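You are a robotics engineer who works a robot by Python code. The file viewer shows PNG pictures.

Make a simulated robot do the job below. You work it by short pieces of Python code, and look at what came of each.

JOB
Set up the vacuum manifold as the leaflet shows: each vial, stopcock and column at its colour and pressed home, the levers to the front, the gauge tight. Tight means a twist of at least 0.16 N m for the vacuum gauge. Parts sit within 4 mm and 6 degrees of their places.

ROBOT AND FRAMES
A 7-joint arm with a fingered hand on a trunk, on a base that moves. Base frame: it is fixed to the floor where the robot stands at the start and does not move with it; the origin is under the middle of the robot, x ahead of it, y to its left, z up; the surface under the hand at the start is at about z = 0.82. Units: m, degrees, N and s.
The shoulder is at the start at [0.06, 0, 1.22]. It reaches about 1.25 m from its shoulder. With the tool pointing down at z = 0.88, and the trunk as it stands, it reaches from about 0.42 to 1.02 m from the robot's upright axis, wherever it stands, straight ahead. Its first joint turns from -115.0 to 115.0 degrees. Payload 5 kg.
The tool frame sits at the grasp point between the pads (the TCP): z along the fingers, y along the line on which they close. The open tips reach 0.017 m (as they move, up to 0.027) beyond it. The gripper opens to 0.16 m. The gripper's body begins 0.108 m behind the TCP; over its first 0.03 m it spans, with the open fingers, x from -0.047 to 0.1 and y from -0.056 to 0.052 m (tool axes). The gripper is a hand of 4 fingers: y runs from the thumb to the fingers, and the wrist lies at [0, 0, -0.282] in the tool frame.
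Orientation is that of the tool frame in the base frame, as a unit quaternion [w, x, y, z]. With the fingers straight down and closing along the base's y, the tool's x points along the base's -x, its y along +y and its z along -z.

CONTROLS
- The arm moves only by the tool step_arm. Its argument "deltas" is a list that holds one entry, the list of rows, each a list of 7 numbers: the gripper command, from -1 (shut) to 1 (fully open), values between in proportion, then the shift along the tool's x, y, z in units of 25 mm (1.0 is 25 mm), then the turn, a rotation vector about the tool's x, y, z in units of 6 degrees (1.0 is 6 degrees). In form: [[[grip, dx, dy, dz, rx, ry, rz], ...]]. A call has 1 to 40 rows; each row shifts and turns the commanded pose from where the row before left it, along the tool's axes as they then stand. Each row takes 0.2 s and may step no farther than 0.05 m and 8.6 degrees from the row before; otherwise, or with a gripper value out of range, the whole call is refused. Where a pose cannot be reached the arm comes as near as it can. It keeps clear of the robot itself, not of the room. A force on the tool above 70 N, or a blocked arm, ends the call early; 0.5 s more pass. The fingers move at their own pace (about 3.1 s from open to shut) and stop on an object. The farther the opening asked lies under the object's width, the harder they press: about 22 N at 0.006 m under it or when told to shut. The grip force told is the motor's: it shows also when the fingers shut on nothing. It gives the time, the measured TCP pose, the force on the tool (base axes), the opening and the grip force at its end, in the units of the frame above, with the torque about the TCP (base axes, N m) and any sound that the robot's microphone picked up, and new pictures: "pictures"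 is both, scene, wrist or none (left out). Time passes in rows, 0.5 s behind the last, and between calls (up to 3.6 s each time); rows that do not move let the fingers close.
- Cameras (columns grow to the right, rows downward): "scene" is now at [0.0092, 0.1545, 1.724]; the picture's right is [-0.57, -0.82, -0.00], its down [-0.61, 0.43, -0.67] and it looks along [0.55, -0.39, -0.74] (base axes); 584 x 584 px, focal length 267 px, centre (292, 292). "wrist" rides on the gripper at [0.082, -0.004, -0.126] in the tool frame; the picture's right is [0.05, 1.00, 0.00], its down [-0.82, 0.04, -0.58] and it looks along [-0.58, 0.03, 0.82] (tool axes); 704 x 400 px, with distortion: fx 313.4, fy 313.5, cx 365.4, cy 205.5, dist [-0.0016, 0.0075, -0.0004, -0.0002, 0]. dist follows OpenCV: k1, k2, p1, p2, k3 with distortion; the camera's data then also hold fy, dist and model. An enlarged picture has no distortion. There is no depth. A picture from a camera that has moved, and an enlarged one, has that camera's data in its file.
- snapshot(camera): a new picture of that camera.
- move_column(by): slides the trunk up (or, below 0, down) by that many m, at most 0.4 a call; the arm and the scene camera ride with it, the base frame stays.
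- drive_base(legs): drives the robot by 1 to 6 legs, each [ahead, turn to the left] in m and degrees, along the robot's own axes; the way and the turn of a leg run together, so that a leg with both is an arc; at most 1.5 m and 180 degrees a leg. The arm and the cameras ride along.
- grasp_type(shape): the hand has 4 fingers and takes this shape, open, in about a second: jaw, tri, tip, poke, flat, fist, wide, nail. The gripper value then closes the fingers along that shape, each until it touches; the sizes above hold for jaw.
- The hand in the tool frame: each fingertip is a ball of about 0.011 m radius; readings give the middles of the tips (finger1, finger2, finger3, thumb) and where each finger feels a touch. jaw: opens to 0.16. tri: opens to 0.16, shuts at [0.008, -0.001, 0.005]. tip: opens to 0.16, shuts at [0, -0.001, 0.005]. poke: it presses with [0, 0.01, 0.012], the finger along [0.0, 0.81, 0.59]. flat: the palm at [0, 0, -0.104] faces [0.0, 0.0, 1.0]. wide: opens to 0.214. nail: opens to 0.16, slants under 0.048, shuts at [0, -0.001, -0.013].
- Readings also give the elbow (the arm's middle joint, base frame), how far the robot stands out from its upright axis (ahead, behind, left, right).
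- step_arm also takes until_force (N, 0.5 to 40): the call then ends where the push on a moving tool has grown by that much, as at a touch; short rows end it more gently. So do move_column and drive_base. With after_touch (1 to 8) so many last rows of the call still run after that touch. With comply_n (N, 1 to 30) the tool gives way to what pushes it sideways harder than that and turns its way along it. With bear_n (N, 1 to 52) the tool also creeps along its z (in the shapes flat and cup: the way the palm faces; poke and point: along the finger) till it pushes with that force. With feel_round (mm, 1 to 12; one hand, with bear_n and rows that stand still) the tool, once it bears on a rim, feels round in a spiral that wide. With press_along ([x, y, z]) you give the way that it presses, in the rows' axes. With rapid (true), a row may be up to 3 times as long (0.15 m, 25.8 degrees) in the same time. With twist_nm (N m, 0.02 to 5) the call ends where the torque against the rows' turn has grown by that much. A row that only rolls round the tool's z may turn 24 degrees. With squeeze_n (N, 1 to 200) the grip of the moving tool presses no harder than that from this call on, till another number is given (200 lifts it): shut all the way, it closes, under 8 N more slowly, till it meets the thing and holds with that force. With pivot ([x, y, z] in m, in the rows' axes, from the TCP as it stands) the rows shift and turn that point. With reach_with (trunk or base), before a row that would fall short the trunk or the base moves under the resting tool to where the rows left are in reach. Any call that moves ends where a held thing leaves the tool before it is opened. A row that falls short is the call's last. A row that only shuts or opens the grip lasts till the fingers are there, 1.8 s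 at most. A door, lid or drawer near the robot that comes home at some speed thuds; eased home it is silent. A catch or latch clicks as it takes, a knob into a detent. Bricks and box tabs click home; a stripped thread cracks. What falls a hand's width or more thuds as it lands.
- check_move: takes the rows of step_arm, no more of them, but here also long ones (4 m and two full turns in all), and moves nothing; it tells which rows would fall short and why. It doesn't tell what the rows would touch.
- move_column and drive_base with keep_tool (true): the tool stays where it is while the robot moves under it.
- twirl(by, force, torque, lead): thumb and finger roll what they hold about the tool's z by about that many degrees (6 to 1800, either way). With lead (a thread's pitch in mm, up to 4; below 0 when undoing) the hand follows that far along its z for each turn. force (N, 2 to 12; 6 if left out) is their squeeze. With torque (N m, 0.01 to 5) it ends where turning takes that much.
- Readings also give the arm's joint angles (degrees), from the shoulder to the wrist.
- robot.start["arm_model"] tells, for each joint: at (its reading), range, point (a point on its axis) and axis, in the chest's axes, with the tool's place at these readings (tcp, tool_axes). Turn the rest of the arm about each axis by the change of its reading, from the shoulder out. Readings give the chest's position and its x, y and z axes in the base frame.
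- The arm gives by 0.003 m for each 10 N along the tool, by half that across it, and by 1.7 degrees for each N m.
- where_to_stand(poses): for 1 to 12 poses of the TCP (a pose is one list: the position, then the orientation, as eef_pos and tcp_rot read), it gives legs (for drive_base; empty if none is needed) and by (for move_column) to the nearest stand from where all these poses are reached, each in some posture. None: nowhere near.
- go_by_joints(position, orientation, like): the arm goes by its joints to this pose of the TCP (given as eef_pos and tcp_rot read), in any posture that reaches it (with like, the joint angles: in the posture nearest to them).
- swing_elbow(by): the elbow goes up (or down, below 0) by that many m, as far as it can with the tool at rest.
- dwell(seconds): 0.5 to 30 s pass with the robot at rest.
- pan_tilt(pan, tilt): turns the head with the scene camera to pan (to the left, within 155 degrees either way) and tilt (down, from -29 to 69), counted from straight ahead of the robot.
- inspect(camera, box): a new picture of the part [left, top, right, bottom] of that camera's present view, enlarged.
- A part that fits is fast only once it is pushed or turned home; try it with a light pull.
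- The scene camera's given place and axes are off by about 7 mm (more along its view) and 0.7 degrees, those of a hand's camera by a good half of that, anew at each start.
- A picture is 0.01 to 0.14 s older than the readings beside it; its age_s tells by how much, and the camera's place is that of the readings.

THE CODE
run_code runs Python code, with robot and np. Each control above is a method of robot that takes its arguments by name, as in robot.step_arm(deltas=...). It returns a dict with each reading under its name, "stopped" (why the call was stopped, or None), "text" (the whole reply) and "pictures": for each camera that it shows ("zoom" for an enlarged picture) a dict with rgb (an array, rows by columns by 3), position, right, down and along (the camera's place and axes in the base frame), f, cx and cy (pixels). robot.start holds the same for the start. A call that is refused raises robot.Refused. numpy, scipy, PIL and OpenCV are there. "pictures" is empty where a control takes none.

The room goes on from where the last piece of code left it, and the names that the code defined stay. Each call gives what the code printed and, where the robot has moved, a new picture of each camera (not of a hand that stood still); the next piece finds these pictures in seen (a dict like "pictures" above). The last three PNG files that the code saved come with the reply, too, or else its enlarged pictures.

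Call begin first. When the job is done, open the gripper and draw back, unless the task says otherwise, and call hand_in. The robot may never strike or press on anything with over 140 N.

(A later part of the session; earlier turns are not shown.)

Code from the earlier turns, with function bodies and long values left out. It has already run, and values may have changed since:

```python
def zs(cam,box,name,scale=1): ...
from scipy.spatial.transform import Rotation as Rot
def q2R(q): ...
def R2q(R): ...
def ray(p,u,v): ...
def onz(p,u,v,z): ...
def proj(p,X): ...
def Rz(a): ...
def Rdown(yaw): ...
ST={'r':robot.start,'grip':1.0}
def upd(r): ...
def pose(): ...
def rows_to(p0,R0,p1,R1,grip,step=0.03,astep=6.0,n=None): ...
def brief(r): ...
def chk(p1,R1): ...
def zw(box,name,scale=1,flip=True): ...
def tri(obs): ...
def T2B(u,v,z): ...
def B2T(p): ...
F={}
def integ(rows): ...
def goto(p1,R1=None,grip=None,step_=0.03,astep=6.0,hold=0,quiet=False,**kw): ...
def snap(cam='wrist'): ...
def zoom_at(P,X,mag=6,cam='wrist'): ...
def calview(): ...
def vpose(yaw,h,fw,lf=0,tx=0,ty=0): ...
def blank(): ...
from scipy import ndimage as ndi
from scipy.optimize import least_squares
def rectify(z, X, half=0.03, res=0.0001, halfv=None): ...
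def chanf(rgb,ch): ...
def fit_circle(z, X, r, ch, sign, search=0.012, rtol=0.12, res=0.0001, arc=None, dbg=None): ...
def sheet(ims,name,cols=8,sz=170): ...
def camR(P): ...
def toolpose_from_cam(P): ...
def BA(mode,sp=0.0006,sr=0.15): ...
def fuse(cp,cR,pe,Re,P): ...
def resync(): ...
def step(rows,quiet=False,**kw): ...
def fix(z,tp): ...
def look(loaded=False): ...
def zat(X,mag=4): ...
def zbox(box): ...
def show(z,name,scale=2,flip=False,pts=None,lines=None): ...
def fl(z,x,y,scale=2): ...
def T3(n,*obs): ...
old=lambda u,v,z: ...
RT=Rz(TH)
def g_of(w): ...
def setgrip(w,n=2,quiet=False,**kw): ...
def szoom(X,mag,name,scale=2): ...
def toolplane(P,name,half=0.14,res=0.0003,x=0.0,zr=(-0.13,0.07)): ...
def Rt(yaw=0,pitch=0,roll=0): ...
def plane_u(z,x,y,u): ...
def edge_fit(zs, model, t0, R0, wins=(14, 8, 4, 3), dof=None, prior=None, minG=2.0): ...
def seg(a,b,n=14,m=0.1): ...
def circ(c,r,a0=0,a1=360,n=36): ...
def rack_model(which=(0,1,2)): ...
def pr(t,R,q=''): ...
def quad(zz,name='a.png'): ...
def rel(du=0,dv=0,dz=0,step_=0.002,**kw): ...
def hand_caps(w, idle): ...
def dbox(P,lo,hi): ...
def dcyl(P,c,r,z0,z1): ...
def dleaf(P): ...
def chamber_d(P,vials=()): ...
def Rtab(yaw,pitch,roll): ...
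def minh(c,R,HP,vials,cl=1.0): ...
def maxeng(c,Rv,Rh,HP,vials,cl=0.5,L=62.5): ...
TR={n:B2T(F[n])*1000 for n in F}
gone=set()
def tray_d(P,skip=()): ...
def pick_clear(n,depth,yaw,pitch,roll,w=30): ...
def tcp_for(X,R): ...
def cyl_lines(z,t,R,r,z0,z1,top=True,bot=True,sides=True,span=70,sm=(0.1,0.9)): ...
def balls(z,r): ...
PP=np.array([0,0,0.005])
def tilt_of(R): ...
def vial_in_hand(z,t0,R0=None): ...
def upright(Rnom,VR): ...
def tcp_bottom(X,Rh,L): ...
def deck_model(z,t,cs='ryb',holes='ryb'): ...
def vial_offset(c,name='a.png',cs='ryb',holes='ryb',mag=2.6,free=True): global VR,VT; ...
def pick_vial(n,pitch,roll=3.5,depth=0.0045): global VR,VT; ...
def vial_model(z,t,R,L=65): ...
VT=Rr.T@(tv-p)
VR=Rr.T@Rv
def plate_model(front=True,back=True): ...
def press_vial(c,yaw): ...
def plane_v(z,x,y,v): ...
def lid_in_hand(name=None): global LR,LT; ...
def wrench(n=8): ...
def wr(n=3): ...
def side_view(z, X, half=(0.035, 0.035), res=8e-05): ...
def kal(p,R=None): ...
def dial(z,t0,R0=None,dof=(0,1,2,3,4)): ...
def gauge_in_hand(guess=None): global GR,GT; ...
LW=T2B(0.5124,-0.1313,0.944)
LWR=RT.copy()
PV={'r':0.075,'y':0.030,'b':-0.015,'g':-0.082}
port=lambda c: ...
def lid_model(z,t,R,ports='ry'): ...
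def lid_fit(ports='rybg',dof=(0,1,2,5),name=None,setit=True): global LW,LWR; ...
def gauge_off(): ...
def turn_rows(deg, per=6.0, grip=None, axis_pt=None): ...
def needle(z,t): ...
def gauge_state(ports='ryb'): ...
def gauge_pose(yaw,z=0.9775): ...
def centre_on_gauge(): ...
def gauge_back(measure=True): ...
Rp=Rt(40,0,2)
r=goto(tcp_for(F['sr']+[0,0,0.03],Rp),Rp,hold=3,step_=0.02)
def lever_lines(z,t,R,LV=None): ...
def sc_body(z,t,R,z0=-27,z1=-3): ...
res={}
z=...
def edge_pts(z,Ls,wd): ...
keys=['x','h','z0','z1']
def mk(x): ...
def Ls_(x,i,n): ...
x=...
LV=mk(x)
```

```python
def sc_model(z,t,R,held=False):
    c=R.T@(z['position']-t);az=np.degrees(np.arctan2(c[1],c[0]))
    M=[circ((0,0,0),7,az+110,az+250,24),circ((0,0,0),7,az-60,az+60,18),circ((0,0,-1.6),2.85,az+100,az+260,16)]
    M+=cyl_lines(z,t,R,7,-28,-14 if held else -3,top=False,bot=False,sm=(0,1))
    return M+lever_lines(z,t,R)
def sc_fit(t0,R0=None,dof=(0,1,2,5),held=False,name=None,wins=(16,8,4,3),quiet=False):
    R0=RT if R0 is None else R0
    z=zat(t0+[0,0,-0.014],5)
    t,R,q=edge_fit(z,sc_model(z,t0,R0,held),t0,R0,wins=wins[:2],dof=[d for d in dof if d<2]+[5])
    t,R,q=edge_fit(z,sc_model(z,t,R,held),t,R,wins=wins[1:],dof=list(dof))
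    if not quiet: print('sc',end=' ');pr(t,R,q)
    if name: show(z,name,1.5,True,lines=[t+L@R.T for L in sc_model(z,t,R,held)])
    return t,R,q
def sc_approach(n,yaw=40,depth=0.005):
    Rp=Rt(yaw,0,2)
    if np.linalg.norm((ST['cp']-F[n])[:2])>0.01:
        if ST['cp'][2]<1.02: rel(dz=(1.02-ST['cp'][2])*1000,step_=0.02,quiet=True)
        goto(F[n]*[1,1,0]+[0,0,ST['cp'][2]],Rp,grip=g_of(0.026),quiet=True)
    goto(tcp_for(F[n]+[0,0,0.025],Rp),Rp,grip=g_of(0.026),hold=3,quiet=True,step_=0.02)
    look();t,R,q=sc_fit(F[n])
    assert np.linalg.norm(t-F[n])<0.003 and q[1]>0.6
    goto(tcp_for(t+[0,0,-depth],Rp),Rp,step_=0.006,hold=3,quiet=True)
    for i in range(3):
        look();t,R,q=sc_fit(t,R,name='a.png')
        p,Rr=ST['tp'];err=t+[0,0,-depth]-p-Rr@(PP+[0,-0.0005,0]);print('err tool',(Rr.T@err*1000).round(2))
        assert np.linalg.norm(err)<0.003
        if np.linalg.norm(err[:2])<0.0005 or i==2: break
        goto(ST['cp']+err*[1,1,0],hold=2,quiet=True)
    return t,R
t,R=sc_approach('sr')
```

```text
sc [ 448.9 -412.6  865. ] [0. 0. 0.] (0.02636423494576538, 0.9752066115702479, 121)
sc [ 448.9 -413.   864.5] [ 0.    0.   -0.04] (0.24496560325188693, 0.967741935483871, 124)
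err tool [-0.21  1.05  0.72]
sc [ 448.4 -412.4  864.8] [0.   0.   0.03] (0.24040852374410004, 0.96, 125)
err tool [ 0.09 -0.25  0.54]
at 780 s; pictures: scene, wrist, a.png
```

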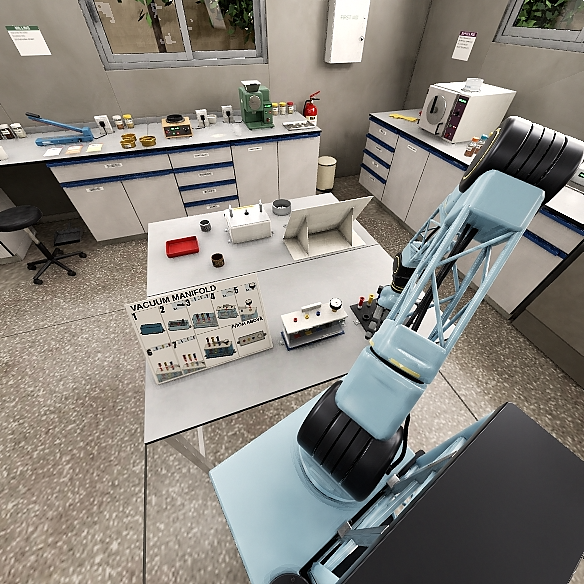

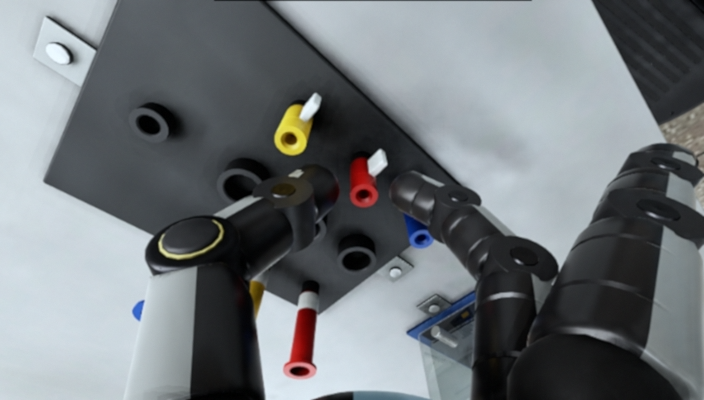

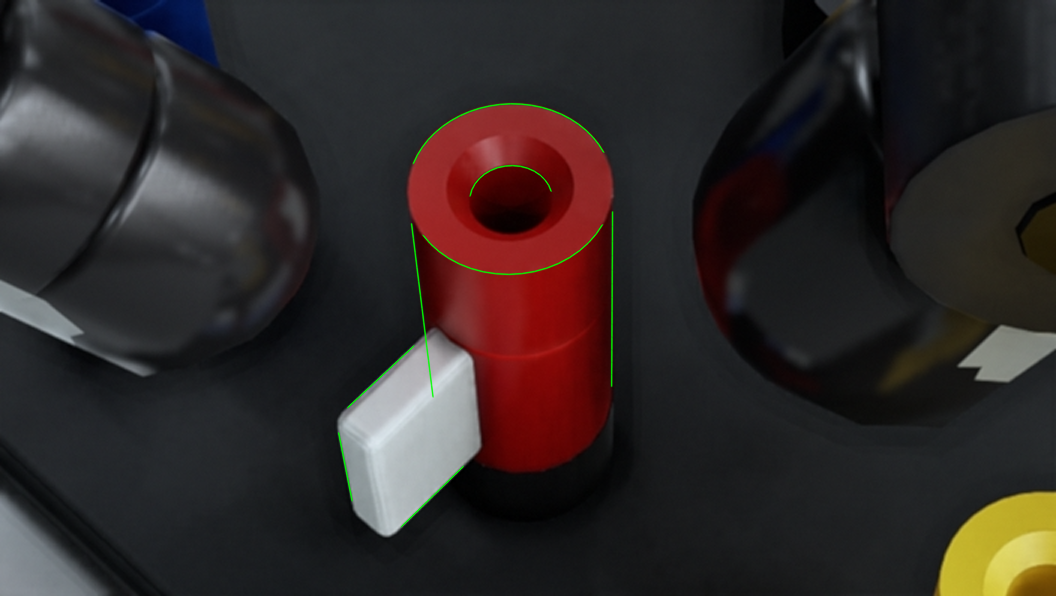

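```python
def sc_in_hand(t0=None,R0=None,name=None,quiet=False):
    global VT,VR
    p,Rr=ST['tp']
    if t0 is None: t0,R0=p+Rr@VT,Rr@VR
    t,R,q=sc_fit(t0,R0,dof=(0,1,2,3,4,5),held=True,name=name,quiet=quiet)
    VT=Rr.T@(t-p);VR=Rr.T@R
    if not quiet: print(' in tool',(VT*1000).round(2))
    return t,R
r=setgrip(0.0,n=6,squeeze_n=10,quiet=True);brief(r)
look();t,R=sc_in_hand(t,R)
r=rel(dz=6,step_=0.0015,hold=2,until_force=5)
r=rel(dz=14,step_=0.003,hold=3,until_force=5)
look();t,R=sc_in_hand(name='a.png')
```

```text
t=782.5 p=[ 0.3266 -0.5132  0.8655] rpy=[ 2.34 -0.05 25.29] F=[0.2, -0.3, 0.7] T=[0.02, 0.03, -0.01] open=0.009 ff=9.7 stop=None {'mean force': [0.19, -0.1, -0.17], 'touch': [None, [0.0008, 0.0068, 0.0042], None, [-0.0012, -0.0062, 0.0049]], "joints allow a turn about the tool's z of": [360.0, -50.0]}
sc [ 447.6 -411.5  866. ] [-1.21 -1.16 10.28] (0.18076897994364055, 0.8715596330275229, 109)
 in tool [ 0.11  0.72 -0.6 ]
t=783.9 p=[ 0.3277 -0.5119  0.8703] rpy=[ 2.34 -0.05 25.29] F=[0.1, -0.1, 0.3] T=[0.02, -0.01, 0.01] open=0.009 ff=9.6 stop=None {'mean force': [0.03, -0.14, -0.22], 'touch': [None, [0.0008, 0.0067, 0.0048], None, [-0.0007, -0.0058, 0.0045]], "joints allow a turn about the tool's z of": [360.0, -50.0]}
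t=785.7 p=[ 0.3271 -0.5144  0.8849] rpy=[ 2.34 -0.05 25.29] F=[-0.8, -1.0, -0.4] T=[-0.01, -0.01, -0.01] open=0.009 ff=9.9 stop=None {'mean force': [-0.3, -0.01, 0.16], 'touch': [None, [0.0007, 0.0069, 0.005], None, [-0.0007, -0.0059, 0.0048]], "joints allow a turn about the tool's z of": [360.0, -40.0]}
sc [ 447.5 -411.6  885.5] [-1.23 -1.06 10.29] (0.21221755476530105, 0.9361702127659575, 94)
 in tool [ 0.08  0.69 -0.57]
at 786 s; pictures: scene, wrist, a.png
```

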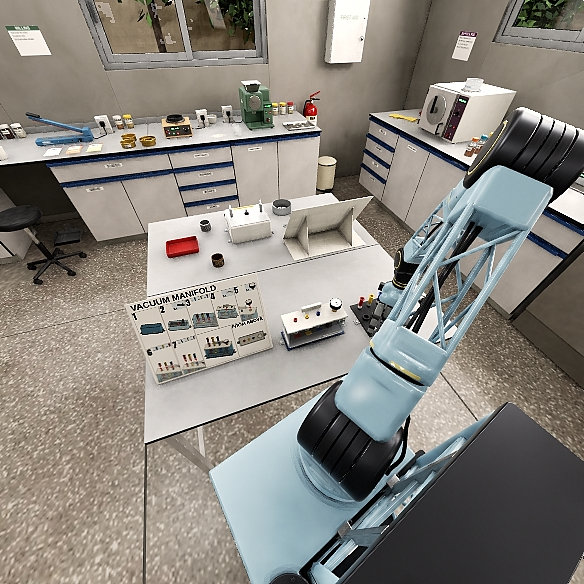

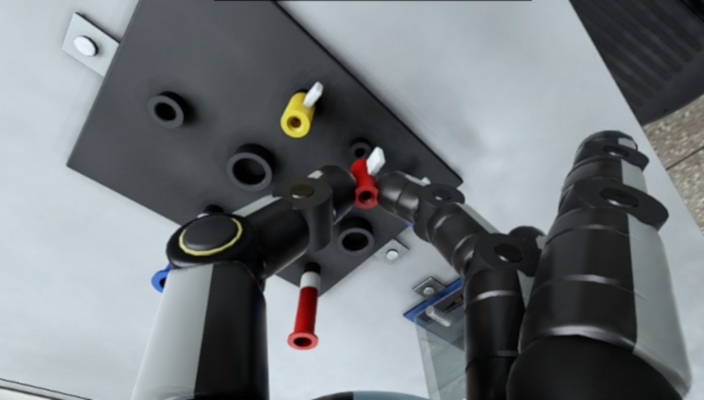

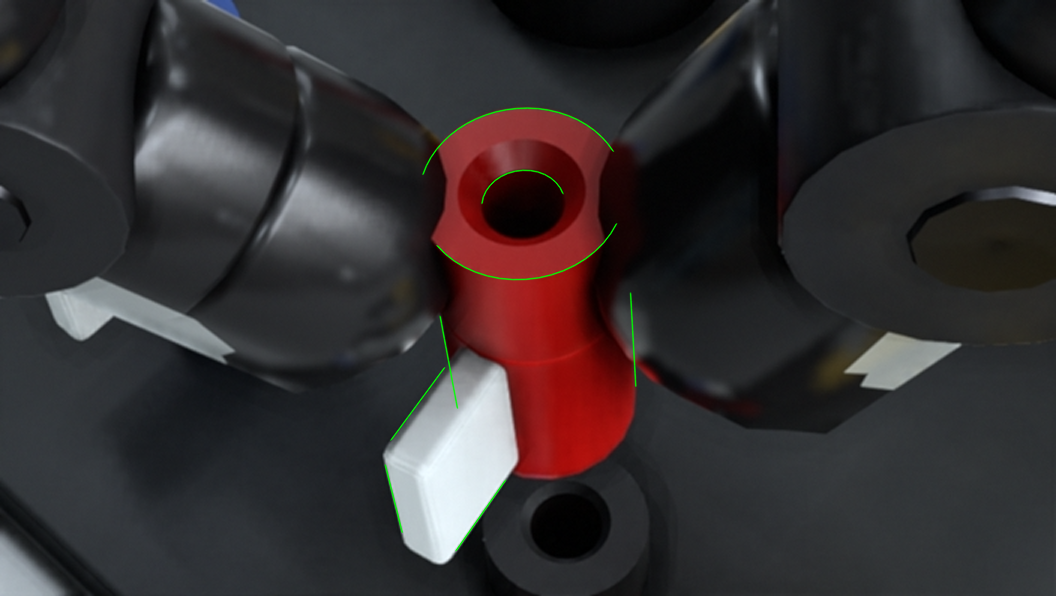

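```python
SCB=-30.0
def sc_model(z,t,R,held=False):
    c=R.T@(z['position']-t);az=np.degrees(np.arctan2(c[1],c[0]))
    M=[circ((0,0,0),7,az+125,az+235,24),circ((0,0,0),7,az-50,az+50,18),circ((0,0,-1.6),2.85,az+100,az+260,16),circ((0,0,0),4.4,az-60,az+60,12)]
    s=1 if np.sin(np.radians(az-180))>0 else -1
    S=cyl_lines(z,t,R,7,-28,-20 if held else -3,top=False,bot=False,sm=(0,1));M.append(S[(s+1)//2])
    if not held: M.append(cyl_lines(z,t,R,7,-10,-2,top=False,bot=False,sm=(0,1))[(1-s)//2])
    if held: M.append(circ((0,0,SCB),7,az+s*5,az+s*70,16))
    return M+lever_lines(z,t,R)
for SCB in (-29.5,-30,-30.5):
    t,R=sc_in_hand(name='a.png')
SCB=-30.0;t,R=sc_in_hand(name='a.png')
```

```text
sc [ 447.5 -411.7  885.6] [-0.91 -1.01 10.93] (0.25803139321473106, 0.9411764705882353, 119)
 in tool [ 0.11  0.7  -0.61]
sc [ 447.5 -411.6  885.6] [-0.8  -0.93 11.16] (0.26791185065943773, 0.864406779661017, 118)
 in tool [ 0.08  0.69 -0.58]
sc [ 447.5 -411.7  885.6] [-0.9  -0.84 11.08] (0.206784920480952, 0.8275862068965517, 116)
 in tool [ 0.12  0.69 -0.63]
sc [ 447.5 -411.7  885.6] [-0.83 -0.92 11.12] (0.26264409950503287, 0.8559322033898306, 118)
 in tool [ 0.11  0.69 -0.62]
at 786 s; pictures: a.png
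```

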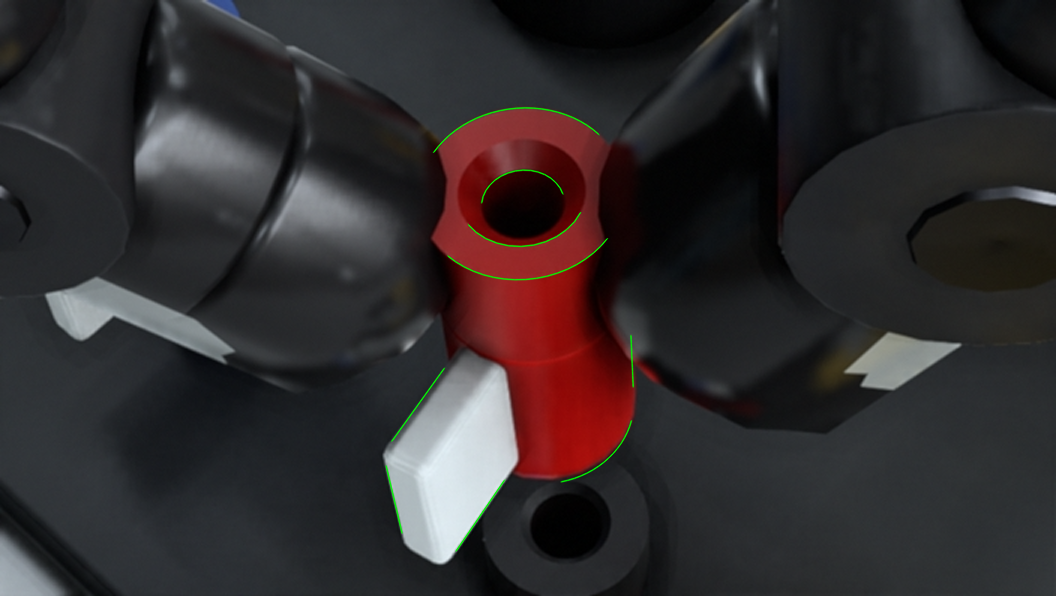

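```python
def hand_for(X,Rp):   # hand pose that puts the held part's top at X with orientation Rp
    Rh=Rp@VR.T;return X-Rh@VT,Rh
gone.add('sr')
rel(dz=(1.06-ST['cp'][2])*1000,step_=0.02,quiet=True)
p,Rh=hand_for(port('r')+[0,0,0.0295+0.025],RT)
print(Rot.from_matrix(Rt(0,0,0).T@Rh).as_euler('zyx',degrees=True))
goto(p*[1,1,0]+[0,0,1.06],Rh,step_=0.025,quiet=True)
r=goto(p,Rh,step_=0.012,hold=3);print(r['joint angles'])
look();t,R=sc_in_hand(name='a.png')
lid_fit('ryb',name='b.png')
```

```text
[-28.9395   1.9476  -2.812 ]
t=793.4 p=[ 0.4806 -0.1887  0.9963] rpy=[ 3.16  0.31 13.92] F=[-0.2, 0.4, 0.1] T=[0.0, 0.0, -0.01] open=0.0089 ff=9.9 stop=None {'mean force': [0.04, -0.1, -0.06], 'touch': [None, [0.0007, 0.0072, 0.0049], None, [-0.0008, -0.0065, 0.0049]], "joints allow a turn about the tool's z of": [360.0, -110.0]}
[49.8, 24.0, 27.8, 131.4, -17.1, 30.4, -112.8]
sc [513.8 -57.1 996.6] [-0.06 -0.4   1.02] (0.4617942700048904, 0.8492063492063492, 126)
 in tool [-0.77  0.74  0.62]
lid [ 513.2 -131.7  944.9] [ 0.    0.   -0.05] (0.22254324837878586, 0.9743589743589743, 78)
at 793 s; pictures: scene, wrist, a.png, b.png
```

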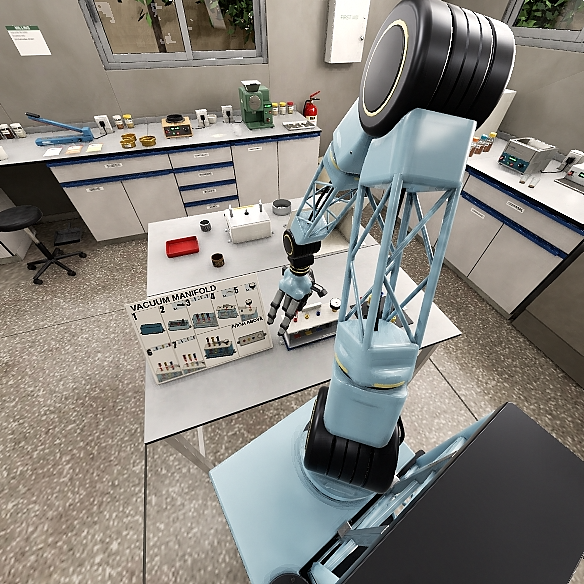

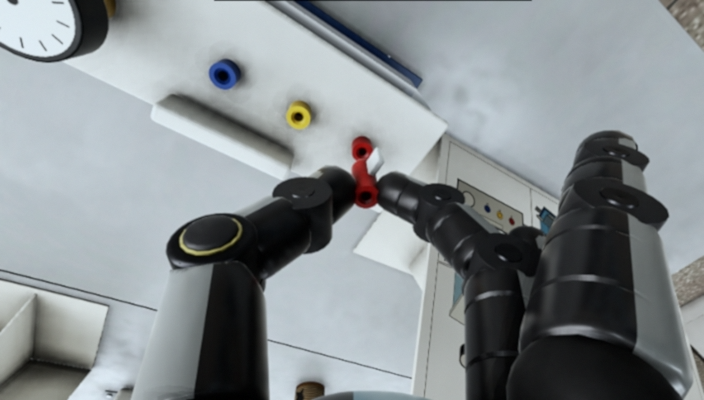

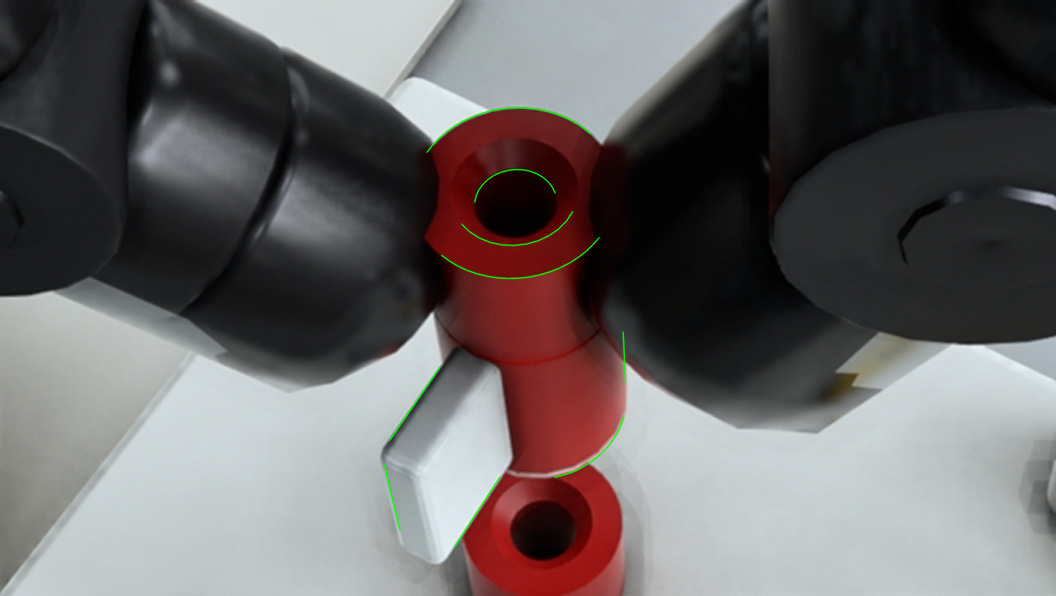

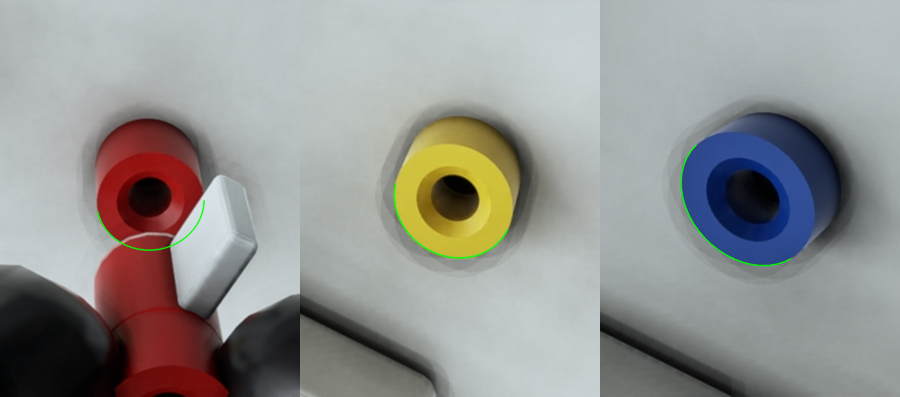

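```python
def sc_in_hand(t0=None,R0=None,name=None,quiet=False,x0=0.0):
    global VT,VR
    p,Rr=ST['tp']
    if t0 is None: t0,R0=p+Rr@VT,Rr@VR
    t,R,q=sc_fit(t0,R0,dof=(0,1,2,3,4,5),held=True,name=name,quiet=True)
    v=Rr.T@(t-p);raw=v.copy();c=Rr.T@(ST['P']['position']-p);d=v-c
    if x0 is not None:
        k=np.clip((x0-v[0])/d[0],-0.012,0.012);v=v+d*k
    VT=v;VR=Rr.T@R;t=p+Rr@v
    if not quiet: print('sc',end=' ');pr(t,R,np.round(q,2));print('  in tool',(VT*1000).round(2),'raw',(raw*1000).round(2))
    return t,R
def sc_align(c,h,ports,fixR=True):
    look();t,R=sc_in_hand();lid_fit(ports,dof=(0,1,2,5) if len(ports)>1 else (0,1,2))
    p,Rr=ST['tp'];tip=t+R@[0,0,-0.0375];print('  tip-port',(B2T(tip-port(c))*1000).round(2))
    p1,R1=hand_for(port(c)+[0,0,0.0295+h],LWR)
    if not fixR: R1=Rr;p1=p+(port(c)+[0,0,h-0.008]-tip)
    goto(ST['cp']+p1-p,(R1@Rr.T)@ST['cR'],step_=0.004,hold=2,quiet=True)
sc_align('r',0.012,'yb')
sc_align('r',0.010,'yb',False)
look();t,R=sc_in_hand(name='a.png');lid_fit('yb');print(B2T(t+R@[0,0,-0.0375]-port('r'))*1000)
print(wrench(2))
```

```text
sc [513.2 -57.6 997.7] [-0.02 -0.37  1.07] [  0.45   0.87 126.  ]
  in tool [ 0.    0.7  -0.54] raw [-0.75  0.74  0.58]
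lid [ 513.2 -131.7  944.9] [ 0.   0.  -0.1] (0.022576340017125992, 1.0, 53)
  tip-port [ 0.05 -0.83 15.33]
sc [513.7 -56.5 986.8] [ 0.01  0.62 -0.19] [  0.27   0.84 128.  ]
  in tool [ 0.    0.7  -0.53] raw [-0.31  0.72 -0.07]
lid [ 513.7 -131.6  944.9] [ 0.    0.   -0.16] (0.023576561604240383, 1.0, 49)
  tip-port [-0.67  0.17  4.36]
sc [514.2 -56.9 984.3] [ 0.06  0.56 -0.12] [  0.41   0.84 128.  ]
  in tool [ 0.    0.7  -0.53] raw [-0.32  0.72 -0.05]
lid [ 513.1 -131.7  944.9] [ 0.    0.   -0.22] (0.03249050203973305, 1.0, 50)
[ 0.4127 -0.1697  1.9582]
(array([ 0.025 , -0.2107, -0.13  ]), array([ 0.0216,  0.0161, -0.005 ]))
at 796 s; pictures: scene, wrist, a.png
```

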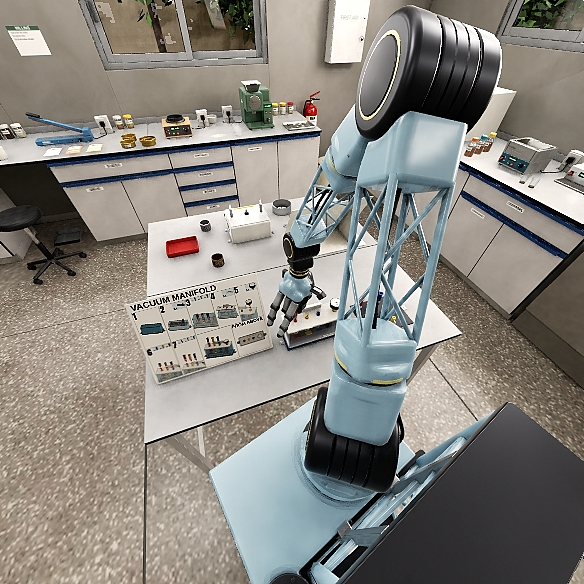

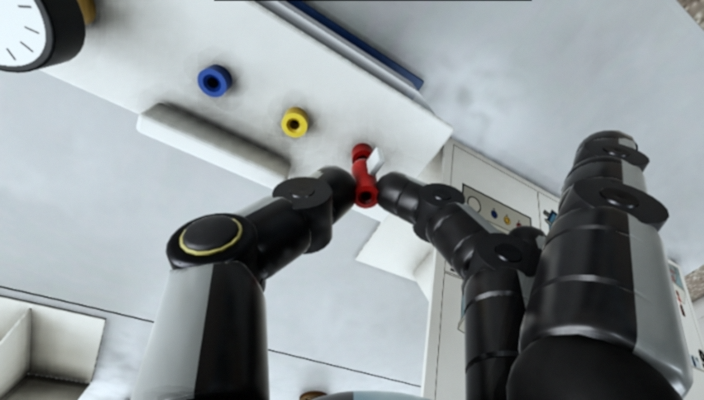

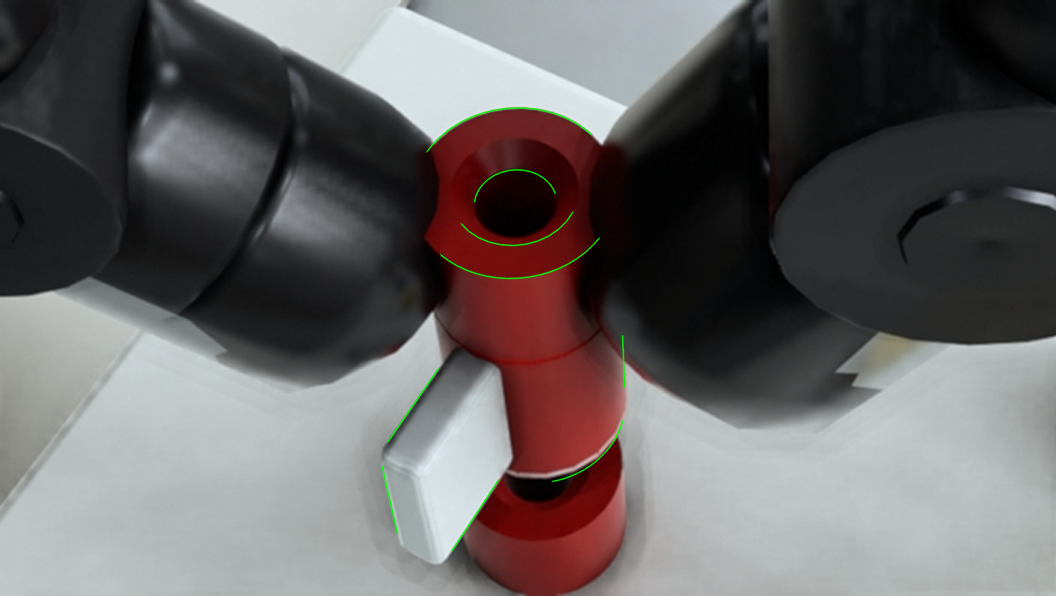

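```python
def sc_state(c,ports,name=None,loaded=True):
    look(loaded);t,R=sc_in_hand(quiet=True,name=name);tl,Rl=lid_fit_q(ports)
    P=tl+Rl@[0,PV[c],0];d=B2T(t+R@[0,0,-0.0295]-P)*1000;e=Rot.from_matrix(Rl.T@R).as_euler('xyz',degrees=True)
    return d.round(2),e.round(1),(VT*1000).round(2)
import io,contextlib
def lid_fit_q(ports):
    with contextlib.redirect_stdout(io.StringIO()):
        return lid_fit(ports,dof=(0,1,2,5) if len(ports)>1 else (0,1,2),setit=False)
rel(du=-0.4,dv=0.1,quiet=True)
for i in range(9):
    r=rel(dz=-1.5,step_=0.00075,hold=3,quiet=True);f=B2T(r['mean force'])
    print(i,f.round(2),*sc_state('r','yb',loaded=f[2]>1),r.get('sound'),r['stopped'])
    if f[2]>2.5 or np.hypot(f[0],f[1])>2: break
sc_state('r','yb',name='a.png')
```

```text
0 [ 0.14 -0.12  0.13] [-0.12  0.03  8.61] [-0.   0.5 -0. ] [ 0.    0.73 -0.53] None None
1 [ 0.31 -0.06 -0.33] [-0.    0.05  7.56] [-0.4  0.   0.2] [ 0.    0.98 -0.52] None None
2 [-0.22 -0.26 -0.02] [0.06 0.01 5.77] [-0.4  0.1  0.3] [ 0.    0.98 -0.53] None None
3 [ 0.04 -0.07  0.2 ] [ 0.04 -0.03  4.74] [-0.4  0.2  0.3] [ 0.    0.98 -0.55] None None
4 [0.02 0.05 0.21] [ 0.03 -0.06  2.88] [-0.4  0.4  0.4] [ 0.    0.97 -0.56] None None
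5 [ 0.36  0.02 -0.27] [ 0.04 -0.05  1.81] [-0.3  0.4  0.4] [ 0.    0.97 -0.57] None None
6 [ 0.3  -0.15  0.08] [-0.68  0.29  0.01] [-0.3  0.1  0.4] [ 0.    0.98 -0.53] None None
7 [ 0.75 -0.99  1.57] [-0.3   0.37 -0.16] [0.7 0.3 1.1] [ 0.    0.89 -1.01] None None
8 [-0.07 -2.05  5.1 ] [-0.13  0.32 -0.34] [0.4 0.2 0.5] [ 0.    0.98 -1.4 ] None None
at 807 s; pictures: scene, wrist, a.png
```

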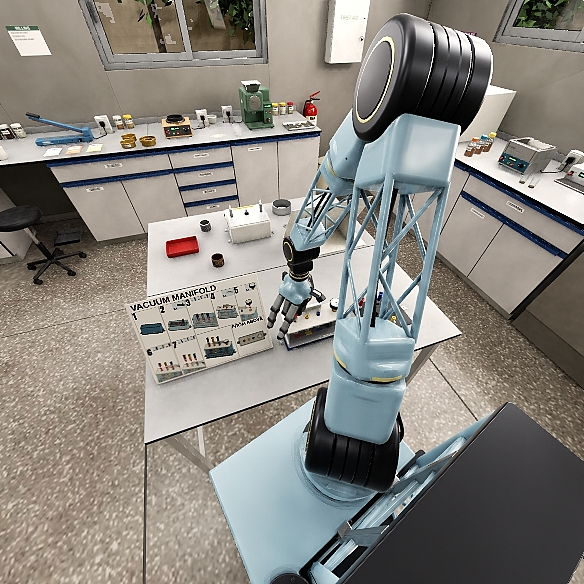

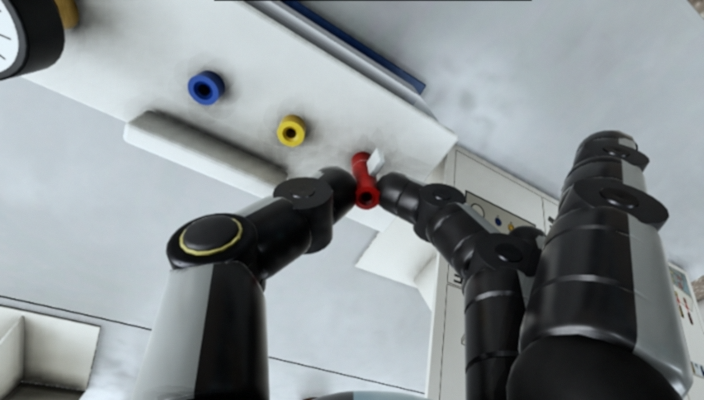

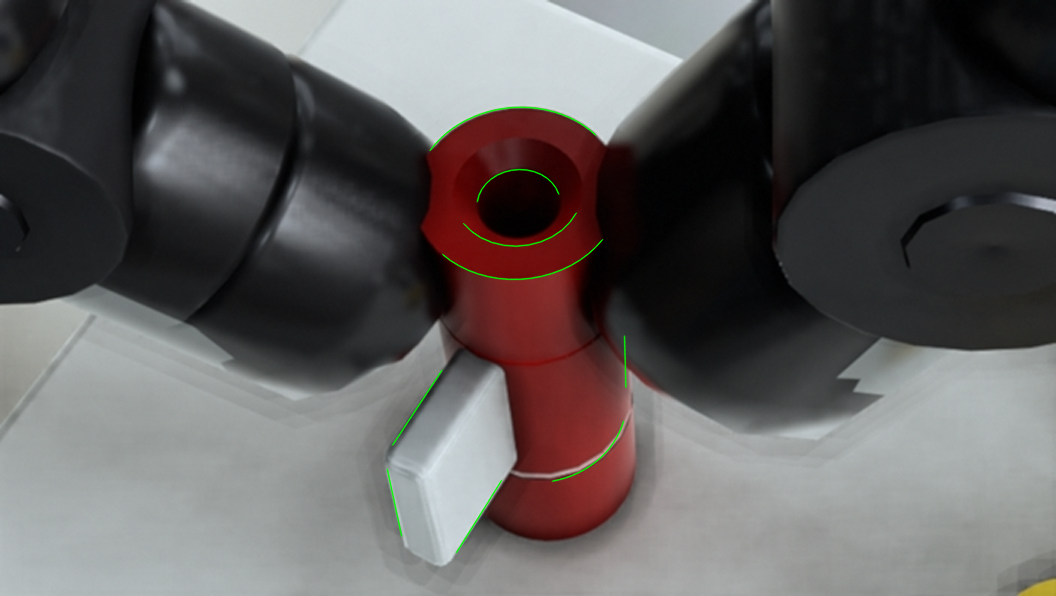

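```python
r=setgrip(0.0,n=3,squeeze_n=18,quiet=True);brief(r);print(sc_state('r','yb'))
for i in range(8):
    r=rel(dz=-0.7,dv=-0.1,step_=0.0004,hold=3,quiet=True);f=B2T(r['mean force'])
    print(i,f.round(2),*sc_state('r','yb'),[l for l in r['text'].split('\n') if 'sound' in l or 'click' in l or 'heard' in l],r['stopped'],r['touch'])
    if f[2]>12 or np.hypot(f[0],f[1])>5: break
sc_state('r','yb',name='a.png')
```

```text
t=808.0 p=[ 0.4821 -0.1876  0.9736] rpy=[ 3.63  0.51 12.89] F=[-0.5, -2.3, 4.2] T=[-0.01, 0.0, -0.02] open=0.0093 ff=17.9 stop=None {'mean force': [-0.49, -1.67, 4.14], 'touch': [None, [0.0012, 0.0064, 0.0051], None, [-0.0013, -0.0062, 0.0042]], "joints allow a turn about the tool's z of": [360.0, -110.0]}
(array([-0.19,  0.29, -0.32]), array([0.4, 0.3, 0.4]), array([ 0.  ,  0.94, -1.58]))
0 [ 0.19 -0.79  3.48] [-0.22  0.4  -0.22] [0.7 0.2 1. ] [ 0.    1.03 -1.65] [] None [None, [0.0018, 0.0067, 0.0046], None, [-0.0012, -0.0058, 0.0046]]
1 [ 0.08 -0.4   5.51] [-0.3   0.45 -0.21] [0.9 0.4 1.3] [ 0.    1.13 -2.  ] [] None [None, [0.0023, 0.0077, 0.0051], None, [-0.001, -0.0056, 0.0036]]
2 [ 0.3  -0.09  6.24] [-0.21  0.37 -0.37] [0.6 0.4 0.9] [ 0.    1.17 -2.06] [] None [None, [0.0008, 0.007, 0.0048], None, [-0.0017, -0.0064, 0.0039]]
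3 [ 0.42 -0.62  8.29] [-0.19  0.35 -0.38] [0.5 0.4 0.9] [ 0.    1.26 -2.37] [] None [None, [0.001, 0.0073, 0.0054], None, [-0.0013, -0.0066, 0.0041]]
4 [-0.18  0.08  9.01] [-0.21  0.55 -0.35] [0.9 0.4 1.5] [ 0.    1.3  -2.48] [] None [None, [0.0018, 0.0065, 0.0047], None, [-0.0012, -0.006, 0.004]]
5 [-0.21 -0.39 11.02] [-0.25  0.54 -0.34] [0.9 0.5 1.4] [ 0.    1.39 -2.78] [] None [None, [0.0011, 0.0069, 0.0042], None, [-0.0008, -0.0053, 0.0043]]
6 [-0.54 -0.41 10.94] [-0.22  0.54 -0.37] [0.9 0.5 1.5] [ 0.    1.39 -2.77] [] None [None, [0.0, 0.0071, 0.0049], None, [-0.0006, -0.0058, 0.0039]]
7 [-0.06  0.27 11.53] [-0.2   0.57 -0.36] [1.  0.4 1.5] [ 0.    1.43 -2.86] [] None [None, [0.0008, 0.007, 0.0051], None, [-0.0013, -0.0059, 0.0047]]
at 817 s; pictures: scene, wrist, a.png
```

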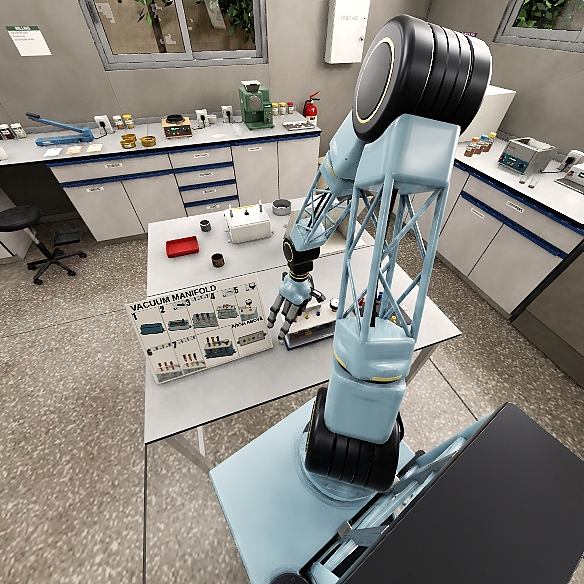

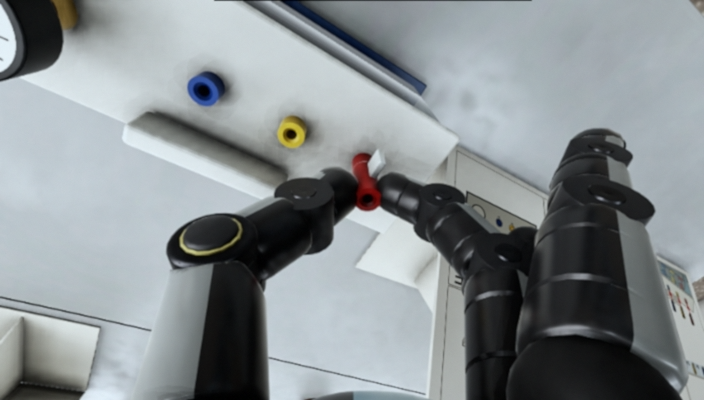

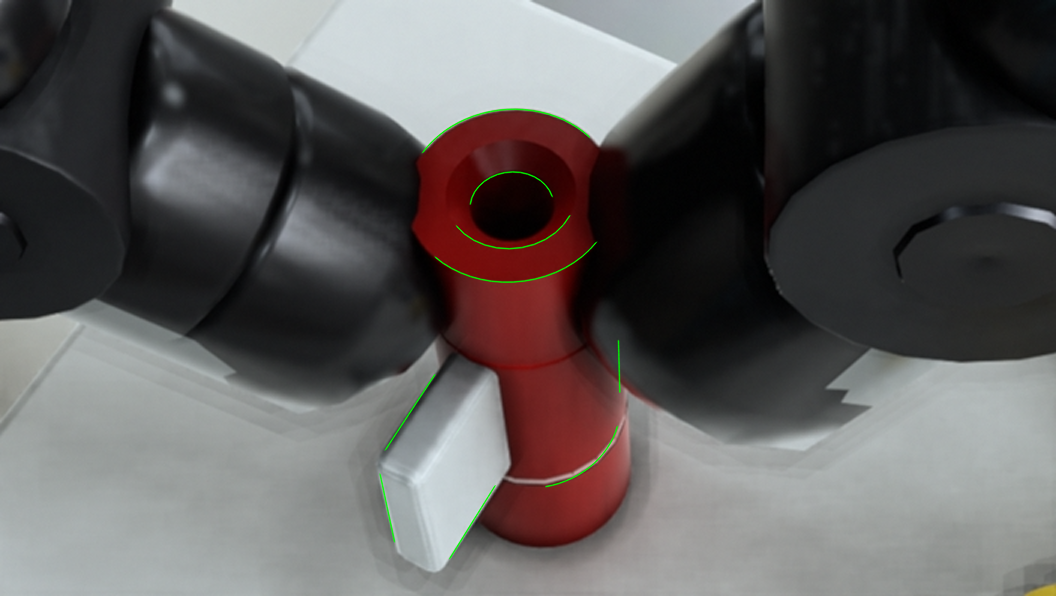

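```python
r=rel(dz=4,dv=0.4,step_=0.001,hold=3,quiet=True);print(B2T(r['mean force']).round(2))
for i in range(14):
    r=rel(dz=0.5,step_=0.0005,hold=5,quiet=True);f=B2T(r['mean force'])
    s=sc_state('r','yb');print(i,f.round(2),*s,r['stopped'])
    if f[2]<-1.5 or s[0][2]>1.0: break
print(wrench(4))
```

```text
[-1.13  0.6   4.31]
0 [-0.06 -0.1   3.71] [-0.16  0.54 -0.34] [1.  0.2 1.3] [ 0.    1.08 -1.97] None
1 [-0.2   0.14  3.78] [-0.24  0.48 -0.36] [0.8 0.4 1.2] [ 0.    1.07 -1.96] None
2 [-0.34  0.26  1.13] [-0.18  0.54 -0.34] [1.  0.3 1.4] [ 0.    1.   -1.64] None
3 [-0.29  0.22  0.74] [-0.18  0.24 -0.31] [0.4 0.4 0.5] [-0.    0.97 -1.55] None
4 [-0.44  0.23 -0.95] [-0.2   0.28 -0.28] [0.5 0.4 0.6] [ 0.    0.9  -1.22] None
5 [-0.67  0.12 -1.28] [-0.19  0.55 -0.28] [1.  0.3 1.4] [ 0.    0.91 -1.22] None
6 [-0.79 -0.44 -1.77] [-0.26  0.31 -0.13] [0.6 0.3 0.7] [ 0.    0.86 -1.15] None
(array([-0.3835, -0.3478, -1.3825]), array([-0.0103, -0.0002, -0.0225]))
at 830 s; pictures: scene, wrist, 1266_zoom.png, 1267_zoom.png, 1268_zoom.png
```

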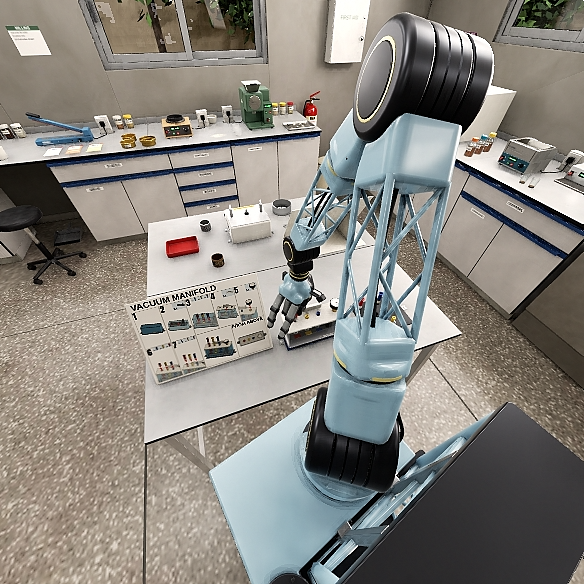

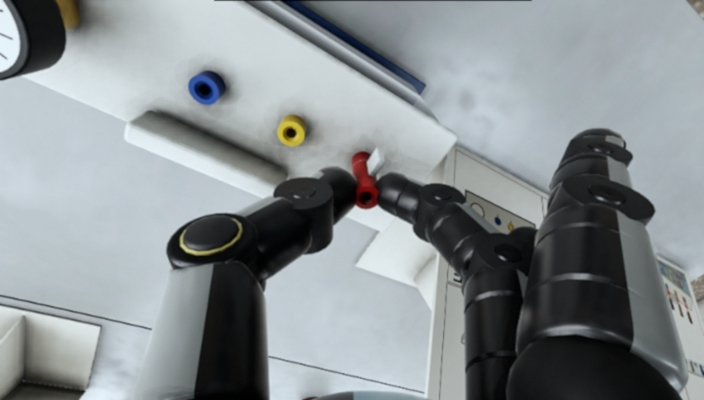

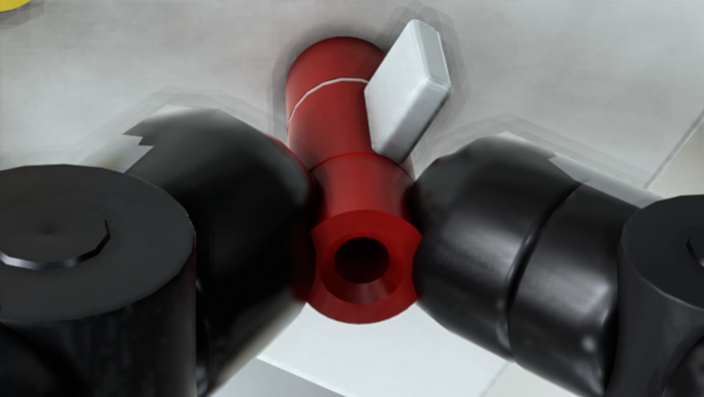

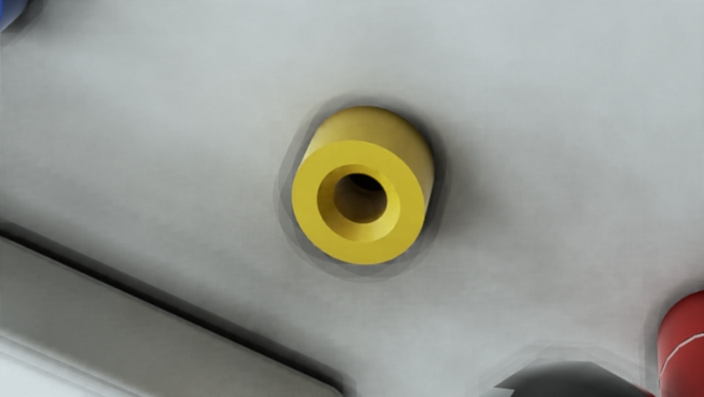

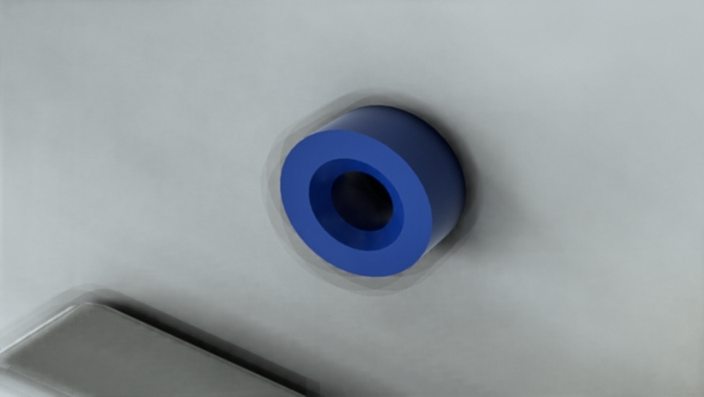

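```python
r=rel(dz=-6.5,step_=0.001,hold=3,quiet=True);print(B2T(r['mean force']).round(2),sc_state('r','yb'))
r=rel(dz=5,step_=0.001,hold=3,quiet=True);print(B2T(r['mean force']).round(2))
r=setgrip(0.028,n=3,quiet=True);resync()
rel(dz=22,step_=0.004,hold=3,quiet=True)
def sc_check(c,ports,name=None):
    look();tl,Rl=lid_fit_q(ports) if ports else (LW,LWR);P=tl+Rl@[0,PV[c],0]
    t,R,q=sc_fit(P+[0,0,0.0293],Rl,dof=(0,1,2,3,4,5),name=name,quiet=True)
    print(c,'top over port',(B2T(t-P)*1000).round(2),'angles',Rot.from_matrix(Rl.T@R).as_euler('xyz',degrees=True).round(1),np.round(q,2));return t,R
sc_check('r','yb','a.png');lid_fit('yb')
```

```text
[-0.59  0.46 11.01] (array([-0.16,  0.59, -0.48]), array([1. , 0.5, 1.5]), array([-0.  ,  1.21, -2.77]))
[-0.35  0.32  0.23]
r top over port [ 0.4   0.34 28.3 ] angles [ 0.1  0.6 -0.1] [  0.23   0.98 122.  ]
lid [ 513.8 -131.7  944.6] [0.   0.   0.03] (0.013869129875262128, 1.0, 52)
at 838 s; pictures: scene, wrist, a.png
```

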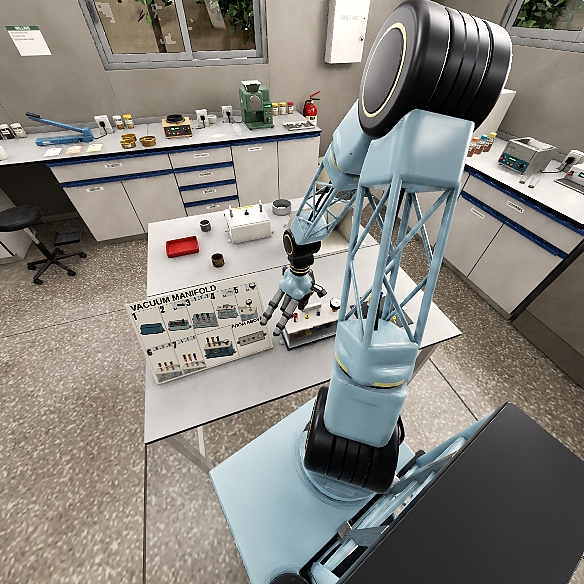

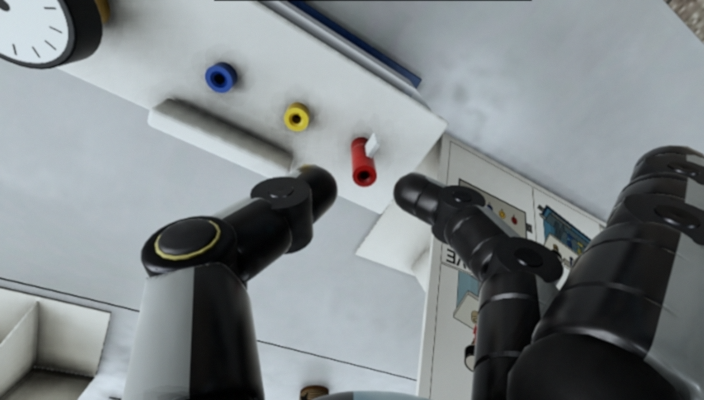

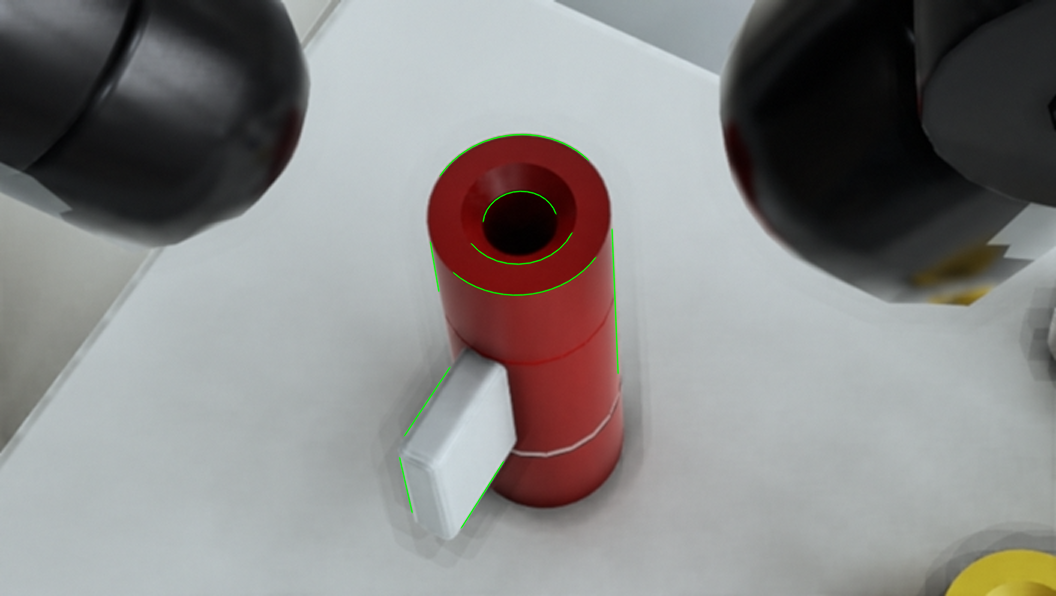

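```python
placed={'sr'}
def lid_d(P,skip=()):
    c0=B2T(LW)*1000;d=[dbox(P,(c0[0]-42,c0[1]-119,920),(c0[0]+42,c0[1]+119,934.5)),dbox(P,(c0[0]+26,c0[1]-40,930),(c0[0]+38,c0[1]+40,956.5))]
    d.append(dcyl(P,c0+[0,-82,0],21.5,930,979))
    for c in 'ryb':
        p=c0+[0,PV[c]*1000,0]
        if 's'+c in placed and 's'+c not in skip:
            d+= [dcyl(P,p,7,930,974),dbox(P,(p[0]-17,p[1]-2,947),(p[0],p[1]+2,962))]
        if 'c'+c in placed and 'c'+c not in skip:
            d+= [dcyl(P,p,7.4,970,1035),dcyl(P,p,10.3,1032,1035)]
    d.append(dleaf(P))
    return np.min(d,0)
def place_clear(n,top,depth,yaw,pitch,roll,w=26):
    P,Rr=hand_caps(w,[0,0.5,1]);R=Rtab(yaw,pitch,roll)
    X=B2T(port(n[1]))*1000+[0,0,top]
    Pw=P@R.T+X-[0,0,depth]-R@[0,-1,5]
    d=lid_d(Pw,skip=(n,))-Rr;i=d.argmin()
    return round(float(d[i]),1),P[i].round(0)
for pitch in (-12,-6,0,6,12):
    print(pitch,'sb',round(pick_clear('sb',5,30,pitch,2,26),1),place_clear('sb',29,7.5,30,pitch,2),'sy',round(pick_clear('sy',5,30,pitch,2,26),1),place_clear('sy',29,7.5,30,pitch,2))
```

```text
-12 sb 19.6 (3.1, array([  0., -39., -18.])) sy 6.8 (5.5, array([  0., -25.,   4.]))
-6 sb 21.7 (2.6, array([-30.,  95.,   5.])) sy 4.6 (5.5, array([  0., -25.,   4.]))
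0 sb 21.7 (0.2, array([-30.,  95.,   5.])) sy 1.9 (5.1, array([ 0., 34., -4.]))
6 sb 21.7 (-1.7, array([-30.,  95.,   5.])) sy -0.5 (3.9, array([ 0., 36., -6.]))
12 sb 19.6 (-3.4, array([-30.,  94.,   2.])) sy -2.5 (2.7, array([ 0., 36., -6.]))
at 838 s; pictures: none, as the robot has not moved
```

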